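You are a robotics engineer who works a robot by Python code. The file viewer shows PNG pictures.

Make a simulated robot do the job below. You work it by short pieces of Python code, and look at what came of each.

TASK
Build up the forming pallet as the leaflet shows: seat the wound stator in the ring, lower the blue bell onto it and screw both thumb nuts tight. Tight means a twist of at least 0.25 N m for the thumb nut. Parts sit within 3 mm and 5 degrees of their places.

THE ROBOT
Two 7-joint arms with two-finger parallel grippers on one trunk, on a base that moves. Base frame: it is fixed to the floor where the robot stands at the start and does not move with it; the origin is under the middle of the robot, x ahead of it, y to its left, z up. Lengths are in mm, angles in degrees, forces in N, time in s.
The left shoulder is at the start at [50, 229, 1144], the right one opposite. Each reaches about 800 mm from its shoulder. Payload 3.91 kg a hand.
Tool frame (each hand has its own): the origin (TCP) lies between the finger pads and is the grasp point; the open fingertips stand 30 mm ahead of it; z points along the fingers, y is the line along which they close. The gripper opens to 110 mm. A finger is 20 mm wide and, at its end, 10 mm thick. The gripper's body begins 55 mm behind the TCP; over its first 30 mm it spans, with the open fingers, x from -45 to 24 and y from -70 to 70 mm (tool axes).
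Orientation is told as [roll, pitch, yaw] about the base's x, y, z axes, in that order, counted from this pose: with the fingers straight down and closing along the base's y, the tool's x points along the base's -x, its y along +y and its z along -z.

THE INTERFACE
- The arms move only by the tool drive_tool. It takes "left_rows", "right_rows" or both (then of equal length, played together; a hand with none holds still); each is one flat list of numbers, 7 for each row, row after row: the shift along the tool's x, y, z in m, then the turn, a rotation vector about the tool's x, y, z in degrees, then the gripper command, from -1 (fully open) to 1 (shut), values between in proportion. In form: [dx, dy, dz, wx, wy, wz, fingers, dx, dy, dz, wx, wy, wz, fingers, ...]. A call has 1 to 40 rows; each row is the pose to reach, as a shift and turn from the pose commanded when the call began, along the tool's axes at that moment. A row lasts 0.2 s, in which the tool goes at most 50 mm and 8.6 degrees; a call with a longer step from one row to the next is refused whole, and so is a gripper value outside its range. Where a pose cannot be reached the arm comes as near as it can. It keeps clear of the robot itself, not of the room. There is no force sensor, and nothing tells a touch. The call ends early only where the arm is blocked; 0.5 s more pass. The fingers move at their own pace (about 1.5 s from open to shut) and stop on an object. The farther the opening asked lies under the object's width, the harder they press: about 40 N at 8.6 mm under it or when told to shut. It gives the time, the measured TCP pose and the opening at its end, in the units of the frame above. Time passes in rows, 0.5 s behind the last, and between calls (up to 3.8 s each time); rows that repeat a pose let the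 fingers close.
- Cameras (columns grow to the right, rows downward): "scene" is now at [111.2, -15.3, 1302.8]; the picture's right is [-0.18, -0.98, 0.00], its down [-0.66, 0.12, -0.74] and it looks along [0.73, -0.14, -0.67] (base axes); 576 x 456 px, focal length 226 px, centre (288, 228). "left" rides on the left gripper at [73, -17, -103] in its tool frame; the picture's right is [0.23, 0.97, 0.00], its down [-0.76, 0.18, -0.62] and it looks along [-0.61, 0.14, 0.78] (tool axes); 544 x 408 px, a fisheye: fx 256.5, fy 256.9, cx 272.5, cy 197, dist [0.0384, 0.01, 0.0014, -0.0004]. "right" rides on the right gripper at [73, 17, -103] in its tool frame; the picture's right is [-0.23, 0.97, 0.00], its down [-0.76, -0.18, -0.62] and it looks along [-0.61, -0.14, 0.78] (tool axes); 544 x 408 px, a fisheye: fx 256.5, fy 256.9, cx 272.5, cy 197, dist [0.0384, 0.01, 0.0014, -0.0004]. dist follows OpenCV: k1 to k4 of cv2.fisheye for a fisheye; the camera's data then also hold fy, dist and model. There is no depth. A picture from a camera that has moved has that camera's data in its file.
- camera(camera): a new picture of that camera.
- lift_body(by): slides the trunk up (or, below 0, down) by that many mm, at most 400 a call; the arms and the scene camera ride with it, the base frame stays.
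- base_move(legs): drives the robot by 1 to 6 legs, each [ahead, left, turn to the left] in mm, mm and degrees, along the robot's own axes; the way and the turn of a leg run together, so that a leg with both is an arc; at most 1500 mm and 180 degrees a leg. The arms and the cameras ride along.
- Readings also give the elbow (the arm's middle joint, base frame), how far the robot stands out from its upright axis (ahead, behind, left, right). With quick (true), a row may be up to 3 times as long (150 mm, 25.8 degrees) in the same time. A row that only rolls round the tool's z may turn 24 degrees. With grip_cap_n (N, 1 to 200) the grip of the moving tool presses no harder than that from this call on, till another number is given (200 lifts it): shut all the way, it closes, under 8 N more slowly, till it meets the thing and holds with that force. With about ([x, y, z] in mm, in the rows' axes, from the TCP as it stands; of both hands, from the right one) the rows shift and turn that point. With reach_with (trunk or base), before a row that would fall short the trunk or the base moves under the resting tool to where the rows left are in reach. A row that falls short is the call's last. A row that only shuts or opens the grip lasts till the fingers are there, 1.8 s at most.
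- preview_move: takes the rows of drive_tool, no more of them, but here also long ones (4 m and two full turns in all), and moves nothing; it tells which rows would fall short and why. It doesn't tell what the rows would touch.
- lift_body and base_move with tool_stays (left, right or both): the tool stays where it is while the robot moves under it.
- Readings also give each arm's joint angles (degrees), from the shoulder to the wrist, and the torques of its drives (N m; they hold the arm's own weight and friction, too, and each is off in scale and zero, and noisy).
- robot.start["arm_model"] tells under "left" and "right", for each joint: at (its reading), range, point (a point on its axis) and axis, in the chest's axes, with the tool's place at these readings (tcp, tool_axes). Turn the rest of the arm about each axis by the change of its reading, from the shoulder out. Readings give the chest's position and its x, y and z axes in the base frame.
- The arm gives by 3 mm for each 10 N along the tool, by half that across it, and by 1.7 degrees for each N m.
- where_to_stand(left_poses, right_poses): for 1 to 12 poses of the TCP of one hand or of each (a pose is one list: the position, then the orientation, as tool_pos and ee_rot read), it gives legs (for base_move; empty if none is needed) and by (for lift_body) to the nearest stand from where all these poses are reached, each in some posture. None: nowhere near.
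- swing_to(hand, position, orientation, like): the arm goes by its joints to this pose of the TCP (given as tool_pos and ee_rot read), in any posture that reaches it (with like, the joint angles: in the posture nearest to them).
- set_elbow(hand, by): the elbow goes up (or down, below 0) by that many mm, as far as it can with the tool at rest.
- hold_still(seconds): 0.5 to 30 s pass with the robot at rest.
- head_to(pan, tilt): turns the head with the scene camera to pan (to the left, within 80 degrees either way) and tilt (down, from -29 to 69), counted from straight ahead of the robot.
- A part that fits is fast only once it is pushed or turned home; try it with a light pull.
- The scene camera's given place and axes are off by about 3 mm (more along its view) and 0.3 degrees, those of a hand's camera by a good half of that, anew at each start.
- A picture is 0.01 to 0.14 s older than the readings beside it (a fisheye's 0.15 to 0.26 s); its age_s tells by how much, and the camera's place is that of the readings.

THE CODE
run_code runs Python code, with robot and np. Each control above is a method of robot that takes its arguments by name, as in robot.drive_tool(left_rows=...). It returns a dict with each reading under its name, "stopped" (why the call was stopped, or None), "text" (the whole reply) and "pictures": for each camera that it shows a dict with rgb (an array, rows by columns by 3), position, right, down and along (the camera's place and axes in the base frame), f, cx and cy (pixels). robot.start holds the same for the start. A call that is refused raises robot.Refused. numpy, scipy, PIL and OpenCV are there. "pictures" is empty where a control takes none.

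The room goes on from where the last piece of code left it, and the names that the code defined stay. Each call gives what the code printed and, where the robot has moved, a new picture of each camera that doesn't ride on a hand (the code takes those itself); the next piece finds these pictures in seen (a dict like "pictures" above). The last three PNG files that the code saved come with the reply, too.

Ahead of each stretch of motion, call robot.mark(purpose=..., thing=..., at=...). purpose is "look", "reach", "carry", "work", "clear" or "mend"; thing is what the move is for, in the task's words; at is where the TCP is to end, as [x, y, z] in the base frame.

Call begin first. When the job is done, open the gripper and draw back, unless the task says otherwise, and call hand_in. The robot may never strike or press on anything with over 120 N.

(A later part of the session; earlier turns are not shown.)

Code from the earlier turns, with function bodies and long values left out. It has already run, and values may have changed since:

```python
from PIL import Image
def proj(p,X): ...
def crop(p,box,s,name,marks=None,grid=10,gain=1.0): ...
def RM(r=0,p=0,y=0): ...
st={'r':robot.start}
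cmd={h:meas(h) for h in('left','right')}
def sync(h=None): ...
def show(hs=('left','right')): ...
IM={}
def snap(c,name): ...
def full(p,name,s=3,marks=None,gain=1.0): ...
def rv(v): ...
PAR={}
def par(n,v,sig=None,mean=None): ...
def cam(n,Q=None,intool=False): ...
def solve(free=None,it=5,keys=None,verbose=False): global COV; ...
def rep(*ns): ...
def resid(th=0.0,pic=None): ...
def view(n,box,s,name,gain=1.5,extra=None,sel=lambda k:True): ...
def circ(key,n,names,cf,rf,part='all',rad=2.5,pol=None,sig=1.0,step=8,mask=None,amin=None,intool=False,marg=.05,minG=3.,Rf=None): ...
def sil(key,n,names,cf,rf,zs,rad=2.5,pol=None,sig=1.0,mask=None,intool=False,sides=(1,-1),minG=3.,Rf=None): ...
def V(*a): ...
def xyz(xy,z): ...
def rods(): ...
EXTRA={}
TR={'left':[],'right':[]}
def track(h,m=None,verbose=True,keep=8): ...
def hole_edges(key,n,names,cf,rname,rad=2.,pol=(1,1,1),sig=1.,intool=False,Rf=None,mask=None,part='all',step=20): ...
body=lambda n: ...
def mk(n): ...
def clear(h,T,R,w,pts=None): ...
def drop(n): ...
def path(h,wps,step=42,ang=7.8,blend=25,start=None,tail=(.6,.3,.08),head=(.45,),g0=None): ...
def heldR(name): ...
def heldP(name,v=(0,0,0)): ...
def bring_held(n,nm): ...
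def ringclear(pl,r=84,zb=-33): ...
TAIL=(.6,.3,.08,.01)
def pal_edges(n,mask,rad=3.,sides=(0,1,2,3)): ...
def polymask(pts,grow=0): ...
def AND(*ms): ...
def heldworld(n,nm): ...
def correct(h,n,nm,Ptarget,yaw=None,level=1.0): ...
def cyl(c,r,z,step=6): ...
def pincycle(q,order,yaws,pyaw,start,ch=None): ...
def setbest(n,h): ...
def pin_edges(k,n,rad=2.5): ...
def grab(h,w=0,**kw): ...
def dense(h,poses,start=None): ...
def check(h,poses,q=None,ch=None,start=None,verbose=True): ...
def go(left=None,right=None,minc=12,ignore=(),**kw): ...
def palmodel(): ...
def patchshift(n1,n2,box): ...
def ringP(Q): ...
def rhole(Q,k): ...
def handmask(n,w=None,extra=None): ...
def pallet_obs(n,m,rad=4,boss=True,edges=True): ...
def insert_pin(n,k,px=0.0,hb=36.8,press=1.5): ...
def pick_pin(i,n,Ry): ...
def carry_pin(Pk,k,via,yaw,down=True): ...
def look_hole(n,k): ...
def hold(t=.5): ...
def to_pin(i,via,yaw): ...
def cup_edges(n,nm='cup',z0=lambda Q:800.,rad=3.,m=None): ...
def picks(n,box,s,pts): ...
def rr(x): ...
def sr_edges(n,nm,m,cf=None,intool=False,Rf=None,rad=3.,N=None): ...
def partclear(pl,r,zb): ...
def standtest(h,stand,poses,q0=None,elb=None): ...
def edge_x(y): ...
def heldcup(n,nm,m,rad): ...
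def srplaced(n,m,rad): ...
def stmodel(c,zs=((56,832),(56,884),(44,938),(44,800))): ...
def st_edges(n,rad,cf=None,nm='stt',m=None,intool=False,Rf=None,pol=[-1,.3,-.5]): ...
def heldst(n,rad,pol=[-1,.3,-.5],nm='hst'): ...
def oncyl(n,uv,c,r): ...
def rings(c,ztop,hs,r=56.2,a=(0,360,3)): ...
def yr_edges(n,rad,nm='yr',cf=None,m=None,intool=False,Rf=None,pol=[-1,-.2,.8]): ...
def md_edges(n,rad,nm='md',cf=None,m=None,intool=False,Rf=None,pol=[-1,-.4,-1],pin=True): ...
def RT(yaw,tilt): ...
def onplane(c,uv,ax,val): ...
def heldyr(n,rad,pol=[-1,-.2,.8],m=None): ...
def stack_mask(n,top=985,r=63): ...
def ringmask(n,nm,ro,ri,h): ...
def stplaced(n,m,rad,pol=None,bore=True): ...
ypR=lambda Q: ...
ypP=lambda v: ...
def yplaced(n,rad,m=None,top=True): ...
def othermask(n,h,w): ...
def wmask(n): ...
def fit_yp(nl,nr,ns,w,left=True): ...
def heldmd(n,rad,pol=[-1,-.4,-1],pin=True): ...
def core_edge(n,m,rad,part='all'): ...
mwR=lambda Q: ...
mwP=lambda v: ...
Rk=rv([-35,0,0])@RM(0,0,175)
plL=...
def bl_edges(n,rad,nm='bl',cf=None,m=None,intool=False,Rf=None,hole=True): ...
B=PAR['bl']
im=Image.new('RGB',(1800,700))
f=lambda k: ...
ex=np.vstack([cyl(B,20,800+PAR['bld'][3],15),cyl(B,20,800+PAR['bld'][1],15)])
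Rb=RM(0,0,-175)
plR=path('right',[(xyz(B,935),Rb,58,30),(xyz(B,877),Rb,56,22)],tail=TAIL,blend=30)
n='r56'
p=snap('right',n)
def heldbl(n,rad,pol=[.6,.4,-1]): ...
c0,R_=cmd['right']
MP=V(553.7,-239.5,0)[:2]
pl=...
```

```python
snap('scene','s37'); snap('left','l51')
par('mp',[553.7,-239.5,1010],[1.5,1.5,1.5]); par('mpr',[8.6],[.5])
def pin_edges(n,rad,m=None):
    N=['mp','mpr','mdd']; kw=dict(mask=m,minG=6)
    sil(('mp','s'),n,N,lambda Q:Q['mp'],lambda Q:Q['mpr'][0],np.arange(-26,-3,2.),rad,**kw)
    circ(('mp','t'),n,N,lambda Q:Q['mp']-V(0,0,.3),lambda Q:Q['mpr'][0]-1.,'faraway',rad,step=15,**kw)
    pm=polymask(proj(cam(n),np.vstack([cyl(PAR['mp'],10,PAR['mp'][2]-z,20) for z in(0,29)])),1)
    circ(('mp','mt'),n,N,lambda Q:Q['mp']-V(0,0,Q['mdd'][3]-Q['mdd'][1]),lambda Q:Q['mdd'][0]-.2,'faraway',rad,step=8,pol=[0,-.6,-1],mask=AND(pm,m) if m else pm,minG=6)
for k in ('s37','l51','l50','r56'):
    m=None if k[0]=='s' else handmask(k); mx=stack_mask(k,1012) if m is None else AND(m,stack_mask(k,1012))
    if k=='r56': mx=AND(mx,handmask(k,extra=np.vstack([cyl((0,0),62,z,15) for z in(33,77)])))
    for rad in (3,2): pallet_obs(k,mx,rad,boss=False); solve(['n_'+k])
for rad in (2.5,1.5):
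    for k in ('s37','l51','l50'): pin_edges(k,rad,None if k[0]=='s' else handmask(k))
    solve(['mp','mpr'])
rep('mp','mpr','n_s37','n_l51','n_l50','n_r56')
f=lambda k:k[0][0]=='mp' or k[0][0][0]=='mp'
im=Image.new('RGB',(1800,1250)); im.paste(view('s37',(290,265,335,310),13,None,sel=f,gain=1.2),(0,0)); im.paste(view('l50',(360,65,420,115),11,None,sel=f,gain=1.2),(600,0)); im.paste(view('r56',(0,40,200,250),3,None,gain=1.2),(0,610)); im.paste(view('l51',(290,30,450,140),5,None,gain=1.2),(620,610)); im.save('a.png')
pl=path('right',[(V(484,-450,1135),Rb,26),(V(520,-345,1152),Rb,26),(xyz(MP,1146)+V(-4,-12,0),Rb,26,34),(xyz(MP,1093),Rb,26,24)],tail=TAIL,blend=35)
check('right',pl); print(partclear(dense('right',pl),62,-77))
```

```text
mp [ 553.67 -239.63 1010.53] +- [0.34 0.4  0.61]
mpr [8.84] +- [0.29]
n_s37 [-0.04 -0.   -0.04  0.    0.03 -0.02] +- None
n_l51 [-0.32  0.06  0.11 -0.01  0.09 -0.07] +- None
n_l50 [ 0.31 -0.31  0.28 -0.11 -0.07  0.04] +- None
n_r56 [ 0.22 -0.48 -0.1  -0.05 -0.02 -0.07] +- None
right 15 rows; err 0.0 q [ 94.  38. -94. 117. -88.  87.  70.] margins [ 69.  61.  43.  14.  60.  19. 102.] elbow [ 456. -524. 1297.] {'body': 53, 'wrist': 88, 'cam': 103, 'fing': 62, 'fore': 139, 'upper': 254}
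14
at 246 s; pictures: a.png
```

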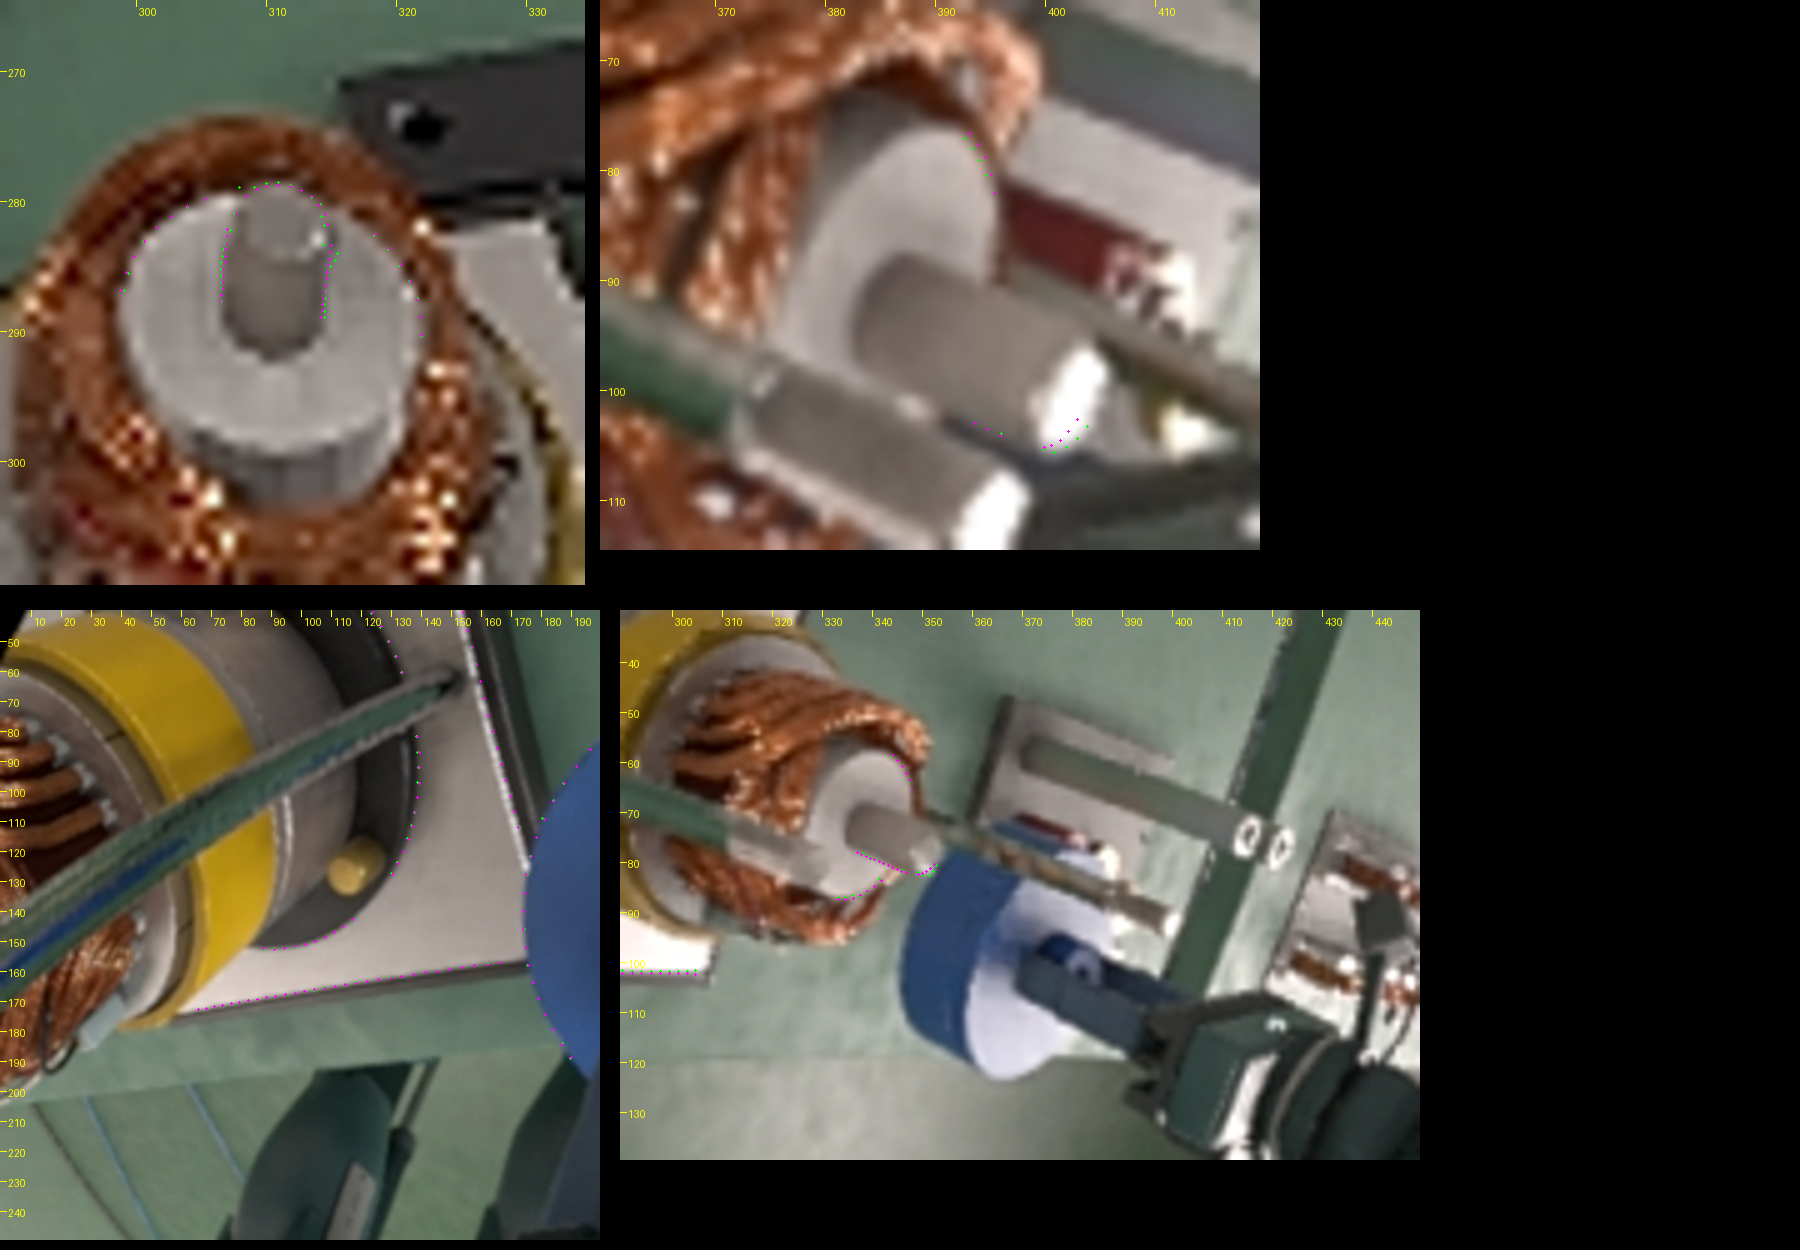

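```python
MP=PAR['mp'][:2].copy()
pl=path('right',[(V(484,-450,1138),Rb,26),(V(520,-345,1156),Rb,26),(xyz(MP,1150)+V(-2,-8,0),Rb,26,34),(xyz(MP,1068),Rb,26,26)],tail=TAIL,blend=32)
print(partclear(dense('right',pl),62,-77))
go(right=pl)
n='r57'; p=snap('right',n); snap('scene','s38'); snap('left','l52')
print(patchshift('r56',n,(235,135,305,205)))
blpts=np.vstack([cyl((0,0),62,z,15) for z in(33,77)])
mm=AND(handmask(n,extra=blpts),stack_mask(n))
for rad in (4,2.5): pallet_obs(n,mm,rad,boss=False); solve(['n_'+n])
rep('n_'+n); resid(0,n); Pw,Rw=heldworld(n,'hb_'); print(Pw,Rw[:,2]*57.3,'hole',Pw+Rw[:,2]*35)
view(n,(110,0,430,260),4,'a.png',gain=1.2)
im=Image.new('RGB',(1500,800)); ex=np.vstack([cyl(Pw,60.7,Pw[2]+z,8) for z in(0,43.8)])
im.paste(view('s38',(265,215,360,320),7,None,extra=ex,gain=1.2),(0,0)); im.paste(view('l52',(270,20,400,140),6,None,extra=ex,gain=1.2),(700,0)); im.save('b.png')
```

```text
17
right 16 rows; err 0.0 q [ 92.  38. -96. 117. -91.  85.  70.] margins [ 69.  61.  43.  14.  60.  18. 102.] elbow [ 457. -523. 1286.] {'body': 53, 'wrist': 88, 'cam': 103, 'fing': 61, 'fore': 139, 'upper': 246}
t 249.6 stopped None base [178.0, -96.0, -3.4] chest z 1278.2
  right [ 553.9 -239.5 1070.2] [-0.3, 0.2, -174.9] w 39.3 | meas-cmd [0.23 0.13 2.2 ] [ 0.32 -0.17  0.1 ]
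    q [92.6, 38.6, -96.6, 117.3, -90.6, 84.4, 70.1] tq [13.45, -0.66, 7.1, 0.79, -0.17, 0.12, -0.03] elb [455.2, -522.2, 1286.7]
[-0.02 -0.23]
n_r57 [-0.39 -0.74 -0.03 -0.14  0.07 -0.03] +- [0.3  0.3  0.36 0.06 0.06 0.08]
(('bringP', 'ot'), 'r57') rms 0.58 med -0.14 n 36
(('pal', 'e', 0), 'r57') rms 0.04 med 0.03 n 9
(('pal', 'e', 1), 'r57') rms 0.23 med -0.21 n 15
(('pal', 'e', 3), 'r57') rms 0.28 med 0.28 n 16
[ 552.98 -239.8   993.19] [-0.22 -0.34 57.3 ] hole [ 552.84 -240.01 1028.19]
at 250 s; pictures: scene, a.png, b.png
```

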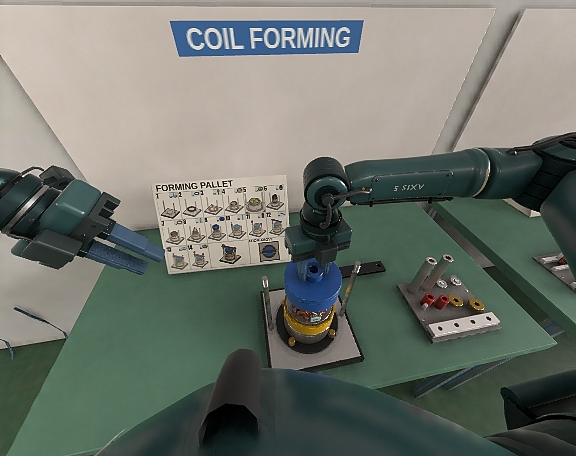

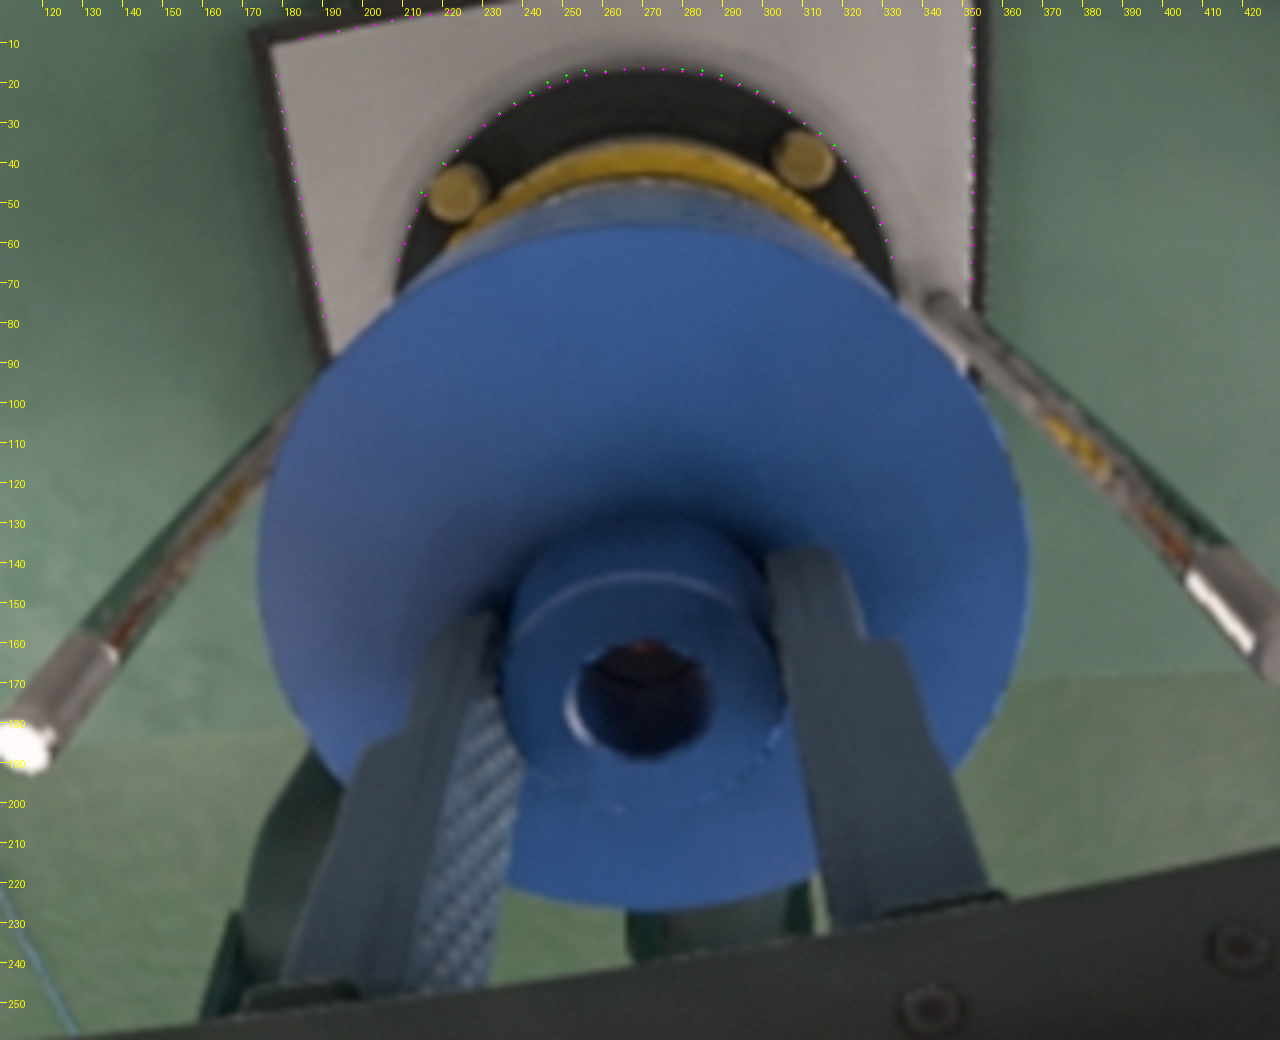

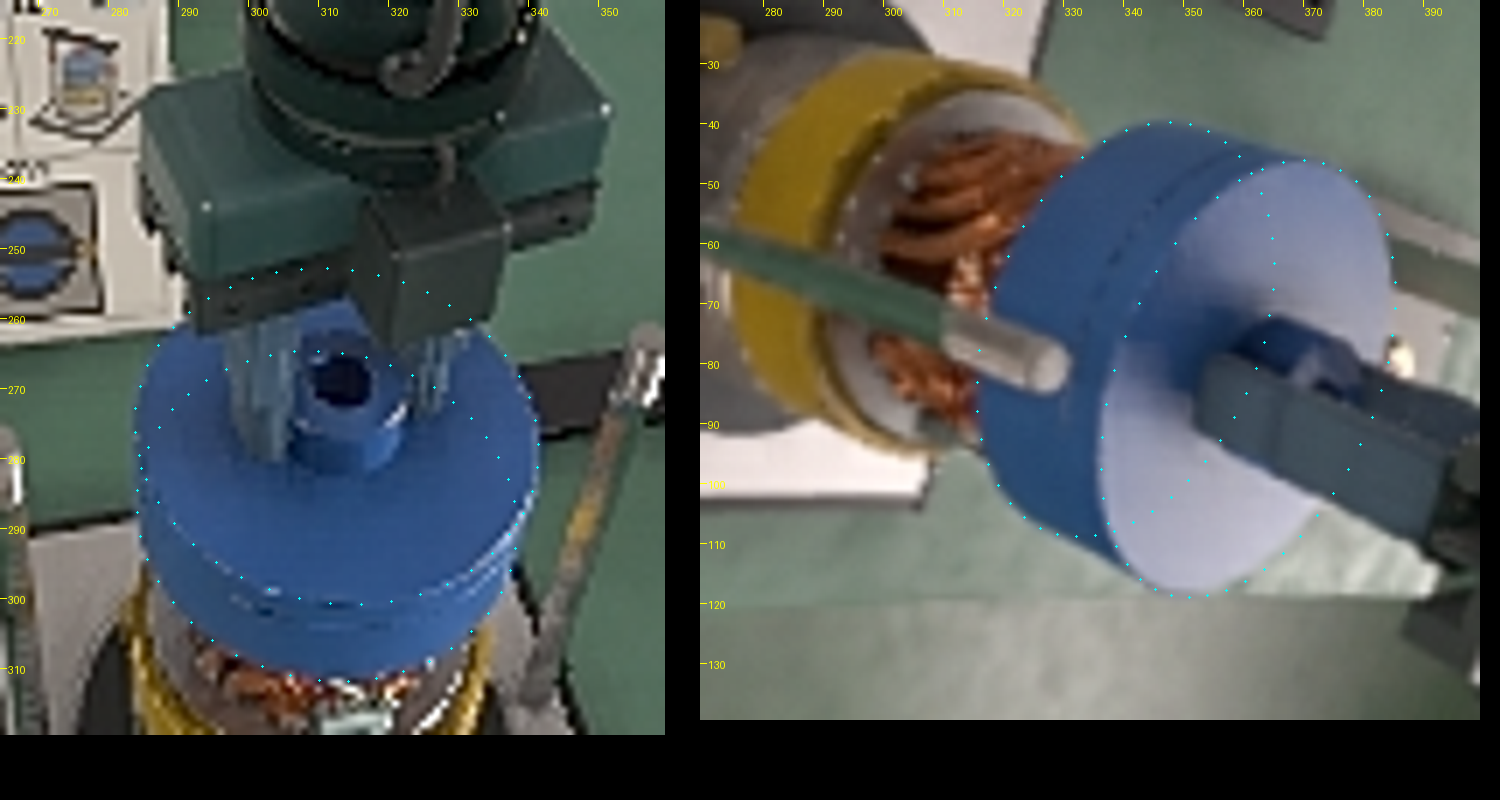

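```python
c0,R_=cmd['right']; c1=c0+V(.75,.3,0)
go(right=[(c1+V(0,0,-z),R_,26) for z in (3,8,12,15.5,19,23,27,28)])
n='r58'; p=snap('right',n)
print(patchshift('r57',n,(235,135,305,205)))
mm=AND(handmask(n,extra=blpts),stack_mask(n))
for rad in (4,2.5): pallet_obs(n,mm,rad,boss=False); solve(['n_'+n])
Pw,Rw=heldworld(n,'hb_'); print(Pw,Rw[:,2]*57.3,'hole',Pw+Rw[:,2]*35)
crop(p,(170,20,370,230),4,'a.png',gain=1.6)
```

```text
right 8 rows; err 0.0 q [ 90.  38. -99. 116. -94.  82.  70.] margins [ 78.  61.  48.  27.  70.  31. 102.] elbow [ 459. -521. 1274.] {'body': 42, 'wrist': 95, 'cam': 131, 'fing': 63, 'fore': 153, 'upper': 237}
t 251.6 stopped None base [178.0, -96.0, -3.4] chest z 1278.2
  right [ 556.2 -238.5 1041.1] [-0.3, 0.2, -174.9] w 39.3 | meas-cmd [1.78 0.83 1.1 ] [ 0.32 -0.17  0.1 ]
    q [89.5, 38.1, -98.5, 116.2, -94.4, 82.1, 69.9] tq [13.65, -0.37, 7.36, 1.82, -0.2, 0.08, 0.03] elb [454.8, -524.5, 1275.8]
[ 0.01 -0.  ]
[ 554.47 -239.26  964.89] [-0.22 -0.33 57.3 ] hole [ 554.34 -239.46  999.89]
at 252 s; pictures: scene, a.png
```

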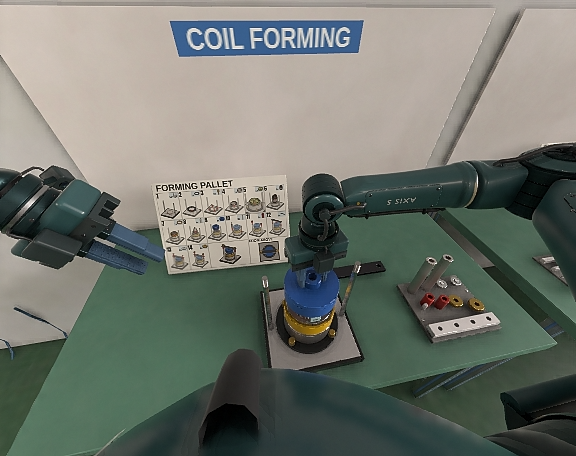

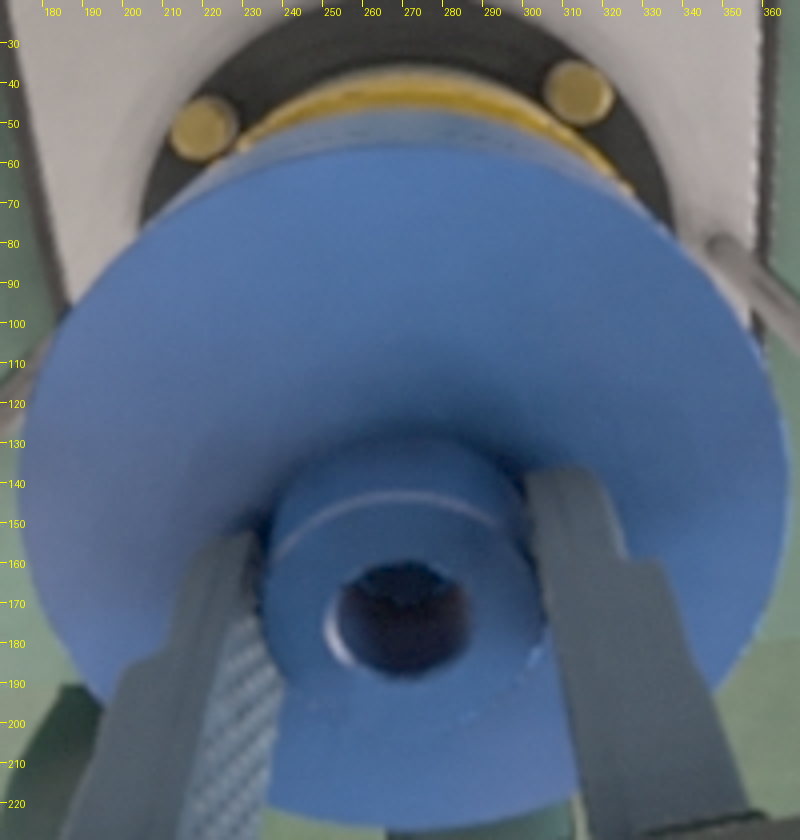

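```python
c0,R_=cmd['right']; c1=c0+V(-.3,0,0)
go(right=[(c1+V(0,0,-z),R_,26) for z in (4,9,13.5,17,19.5,20)])
n='r59'; p=snap('right',n)
print(patchshift('r57',n,(235,135,305,155)))
mm=AND(handmask(n,extra=blpts),stack_mask(n))
for rad in (4,2.5): pallet_obs(n,mm,rad,boss=False); solve(['n_'+n])
Pw,Rw=heldworld(n,'hb_'); print(Pw,Rw[:,2]*57.3)
crop(p,(170,20,370,230),4,'a.png',gain=1.6); snap('left','l53'); crop(IM['l53'],(260,20,390,130),6,'b.png',gain=1.2)
```

```text
right 6 rows; err 0.0 q [  87.   38. -100.  115.  -97.   80.   70.] margins [ 81.  61.  47.  28.  67.  33. 102.] elbow [ 459. -520. 1263.] {'body': 27, 'wrist': 81, 'cam': 117, 'fing': 63, 'fore': 135, 'upper': 229}
t 252.9 stopped None base [178.0, -96.0, -3.4] chest z 1278.6
  right [ 554.2 -238.6 1028.7] [-0.1, 0.3, -175.0] w 39.3 | meas-cmd [0.08 0.73 8.7 ] [ 0.13 -0.29  0.  ]
    q [88.0, 37.7, -99.4, 115.6, -96.3, 81.1, 70.2] tq [7.92, -0.76, 3.21, 1.58, -0.15, -0.58, -0.03] elb [456.3, -521.6, 1270.2]
[-0.01  0.01]
[ 553.79 -238.86  952.06] [-0.31 -0.12 57.3 ]
at 253 s; pictures: scene, a.png, b.png
```

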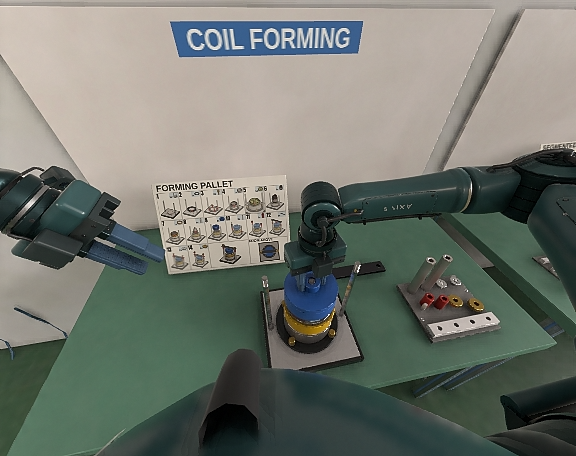

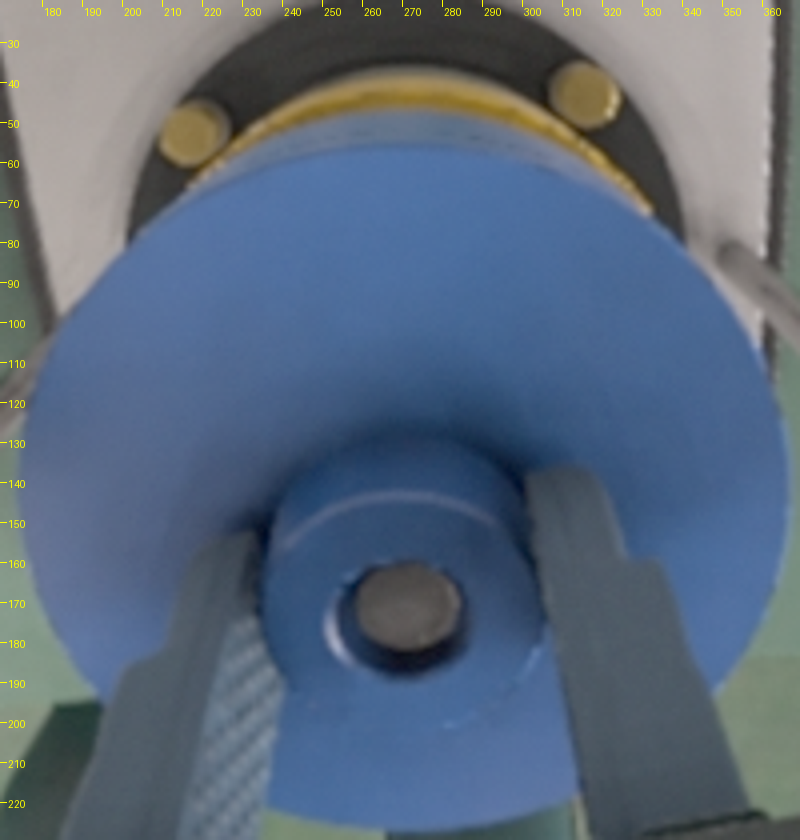

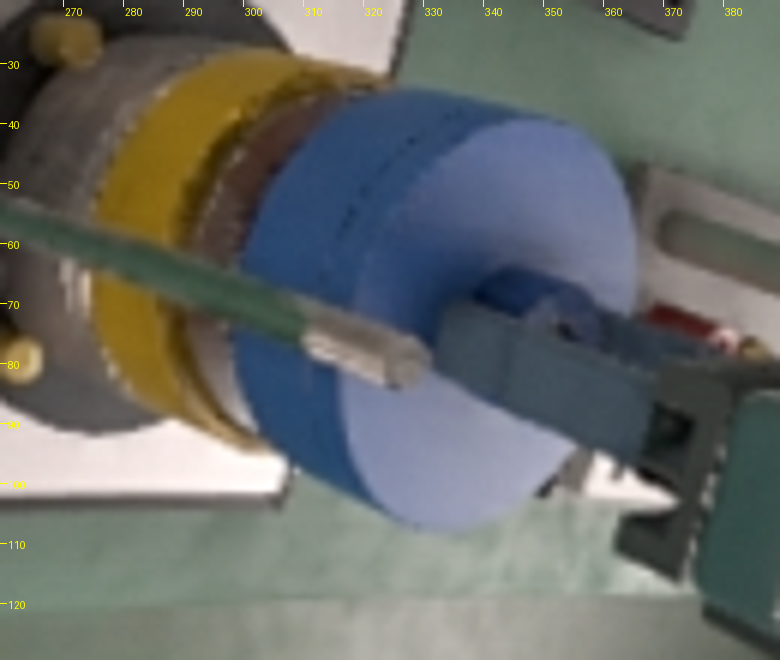

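```python
# rods: top centre, thread radius, shank radius
b0,b1=rods(); par('rodL',b0+V(0,0,230),[2,2,3]); par('rodR',b1+V(0,0,230),[2,2,3]); par('rodd',[6,5,25],[1,1,3])
def rod_edges(n,nm,rad,m=None,top=True,zs=(-22,-2.5),shank=True):
    N=[nm,'rodd']; kw=dict(mask=m,minG=6)
    sil((nm,'th'),n,N,lambda Q:Q[nm],lambda Q:Q['rodd'][0],np.arange(zs[0],zs[1],1.5),rad,**kw)
    if top: circ((nm,'t'),n,N,lambda Q:Q[nm]-V(0,0,.7),lambda Q:Q['rodd'][0]-.6,'faraway',rad,step=15,marg=.15,**kw)
for rad in (3.5,2):
    for k,nms in (('r39',('rodL','rodR')),('l33',('rodL','rodR')),('r57',('rodL','rodR')),('l47',('rodL','rodR')),('s35',('rodL','rodR')),('s37',('rodL','rodR')),('r29',('rodR',)),('r52',('rodR',)),('r28',('rodR',))):
        for nm in nms: rod_edges(k,nm,rad,None if k[0]=='s' else body(k))
    solve(['rodL','rodR','rodd'])
rep('rodL','rodR','rodd'); print(b0,b1)
def tile(items,file,W=1800,H=None):
    ims=list(items); x=y=0; h=0; pos=[]
    for a in ims:
        if x+a.width>W: x=0; y+=h+4; h=0
        pos.append((x,y)); x+=a.width+4; h=max(h,a.height)
    im=Image.new('RGB',(W,y+h))
    for a,p_ in zip(ims,pos): im.paste(a,p_)
    im.save(file)
def zoom(n,X,half,s,gain=1.2,**kw):
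    u=proj(cam(n),np.atleast_2d(X))[0]; return view(n,(int(u[0]-half),int(u[1]-half),int(u[0]+half),int(u[1]+half)),s,None,gain=gain,**kw)
f=lambda k:'rod' in str(k[0])
tile([zoom(k,PAR[nm]-V(0,0,12),h,s,sel=f) for k,nm,h,s in (('r39','rodL',36,6),('r39','rodR',36,6),('l33','rodL',30,7),('l33','rodR',30,7),('r57','rodL',30,7),('r57','rodR',30,7),('s35','rodL',14,15),('s35','rodR',14,15))],'a.png')
tile([crop(IM['r43'],(345,55,470,145),11,None,gain=1.1)],'b.png',W=1400)
```

```text
rodL [ 558.98 -138.26 1054.38] +- [0.1  0.13 0.26]
rodR [ 547.08 -338.09 1053.92] +- [0.11 0.1  0.21]
rodd [ 5.69  5.   25.  ] +- [0.06 1.   3.  ]
[ 558.49 -138.87  822.87] [ 546.5  -338.51  822.87]
at 253 s; pictures: a.png, b.png
```

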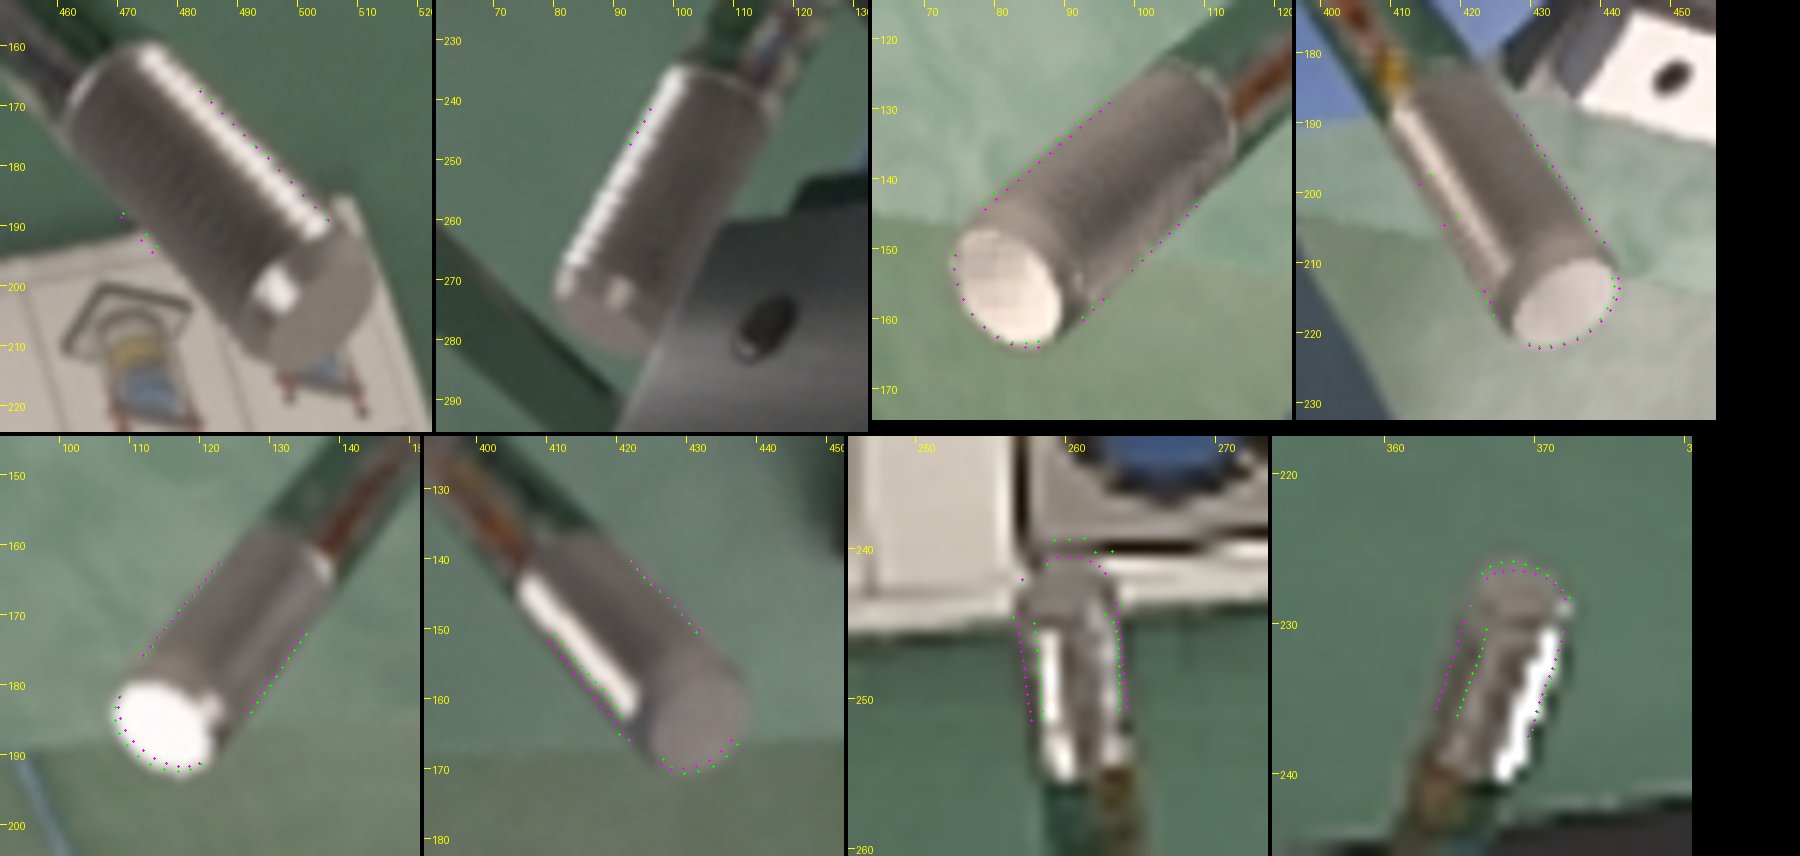

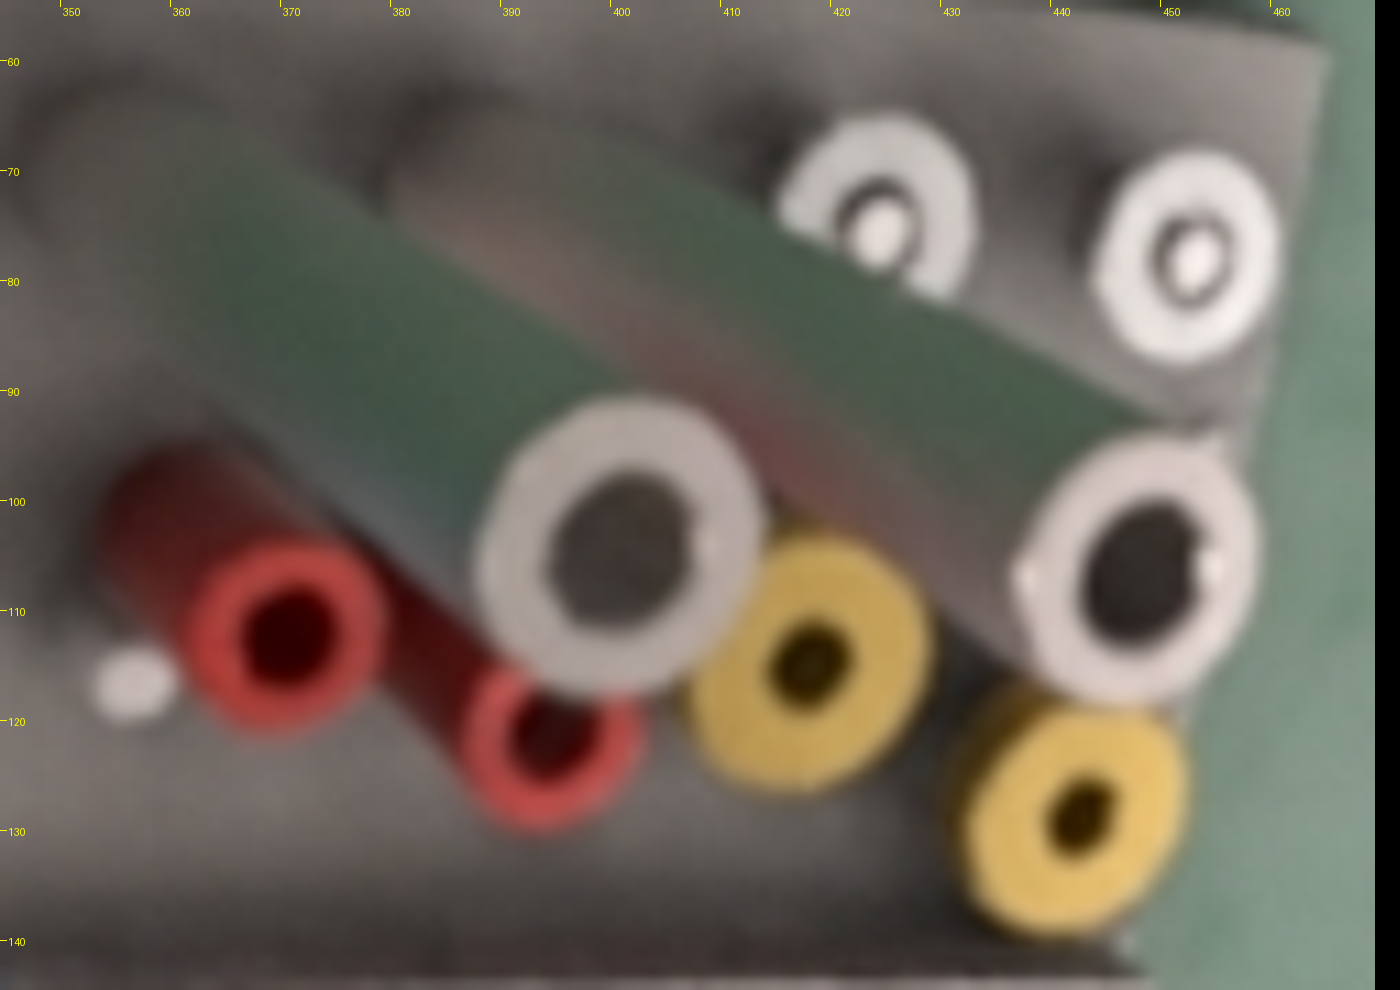

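```python
import inspect
snap('scene','s39'); snap('left','l54'); 
full(IM['s39'],'a.png',3,gain=1.2); full(IM['l54'],'b.png',3,gain=1.2); full(IM['r54'],'c.png',3,gain=1.2)
print(list(IM.keys())); show()
```

```text
['s0', 'l0', 'r0', 's1', 'l1', 'r1', 'lf1', 'lf2', 's2', 'r2', 'lf3', 'l3', 's3', 'l4', 'l5', 's4', 'l6', 'l7', 'l8', 's5', 'l9', 'l10', 's6', 'r3', 'l11', 'l12', 'l13', 's7', 'l14', 'r4', 's8', 'l15', 'l16', 'l17', 'r5', 'l18', 'r6', 's9', 'r7', 'r8', 'r9', 'r10', 'r11', 's10', 'r12', 'r13', 's11', 'r14', 'r15', 'r16', 's12', 'r17', 'r18', 'r19', 'r20', 'r21', 'r22', 'r23', 'r24', 'r25', 'r26', 'l19', 'l20', 's13', 'r27', 'l21', 'l22', 'l23', 'l24', 's14', 'r28', 'l25', 's15', 'r29', 'l26', 's16', 'r30', 'r31', 'r32', 'r33', 'r34', 'r35', 's17', 'r36', 'r37', 'r38', 's18', 'r39', 's19', 'r40', 's20', 'r41', 's21', 'r42', 's22', 'r43', 'l27', 's23', 'l28', 'l29', 'l30', 'l31', 'l32', 'l33', 's24', 'r44', 'l34', 's25', 'l35', 'l36', 's26', 'l37', 's27', 'r45', 'l38', 's28', 'l39', 's29', 'r46', 'l40', 's30', 'r47', 'l41', 's31', 'r48', 'l42', 's32', 'r49', 'l43', 's33', 'r50', 'l44', 's34', 'r51', 'l45', 's35', 'r52', 'l46', 'l47', 's36', 'r53', 'l48', 'l49', 'r54', 'r55', 'l50', 'r56', 's37', 'l51', 'r57', 's38', 'l52', 'r58', 'r59', 'l53', 's39', 'l54']
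t 252.9 stopped None base [178.0, -96.0, -3.4] chest z 1278.6
  left [ 545.8   42.5 1190.2] [35.1, 3.1, 176.0] w 31.3 | meas-cmd [-0.35  1.42  1.18] [-0.04 -0.07 -0.02]
    q [102.5, 69.3, -90.2, 125.8, -61.8, 66.1, 52.8] tq [7.28, -0.85, 6.62, -1.35, 0.24, -0.5, 0.12] elb [384.3, 400.5, 1304.2]
  right [ 554.2 -238.6 1028.7] [-0.1, 0.3, -175.0] w 39.3 | meas-cmd [0.08 0.73 8.7 ] [ 0.13 -0.29  0.  ]
    q [88.0, 37.7, -99.4, 115.6, -96.3, 81.1, 70.2] tq [7.92, -0.76, 3.21, 1.58, -0.15, -0.58, -0.03] elb [456.3, -521.6, 1270.2]
at 253 s; pictures: a.png, b.png, c.png
```

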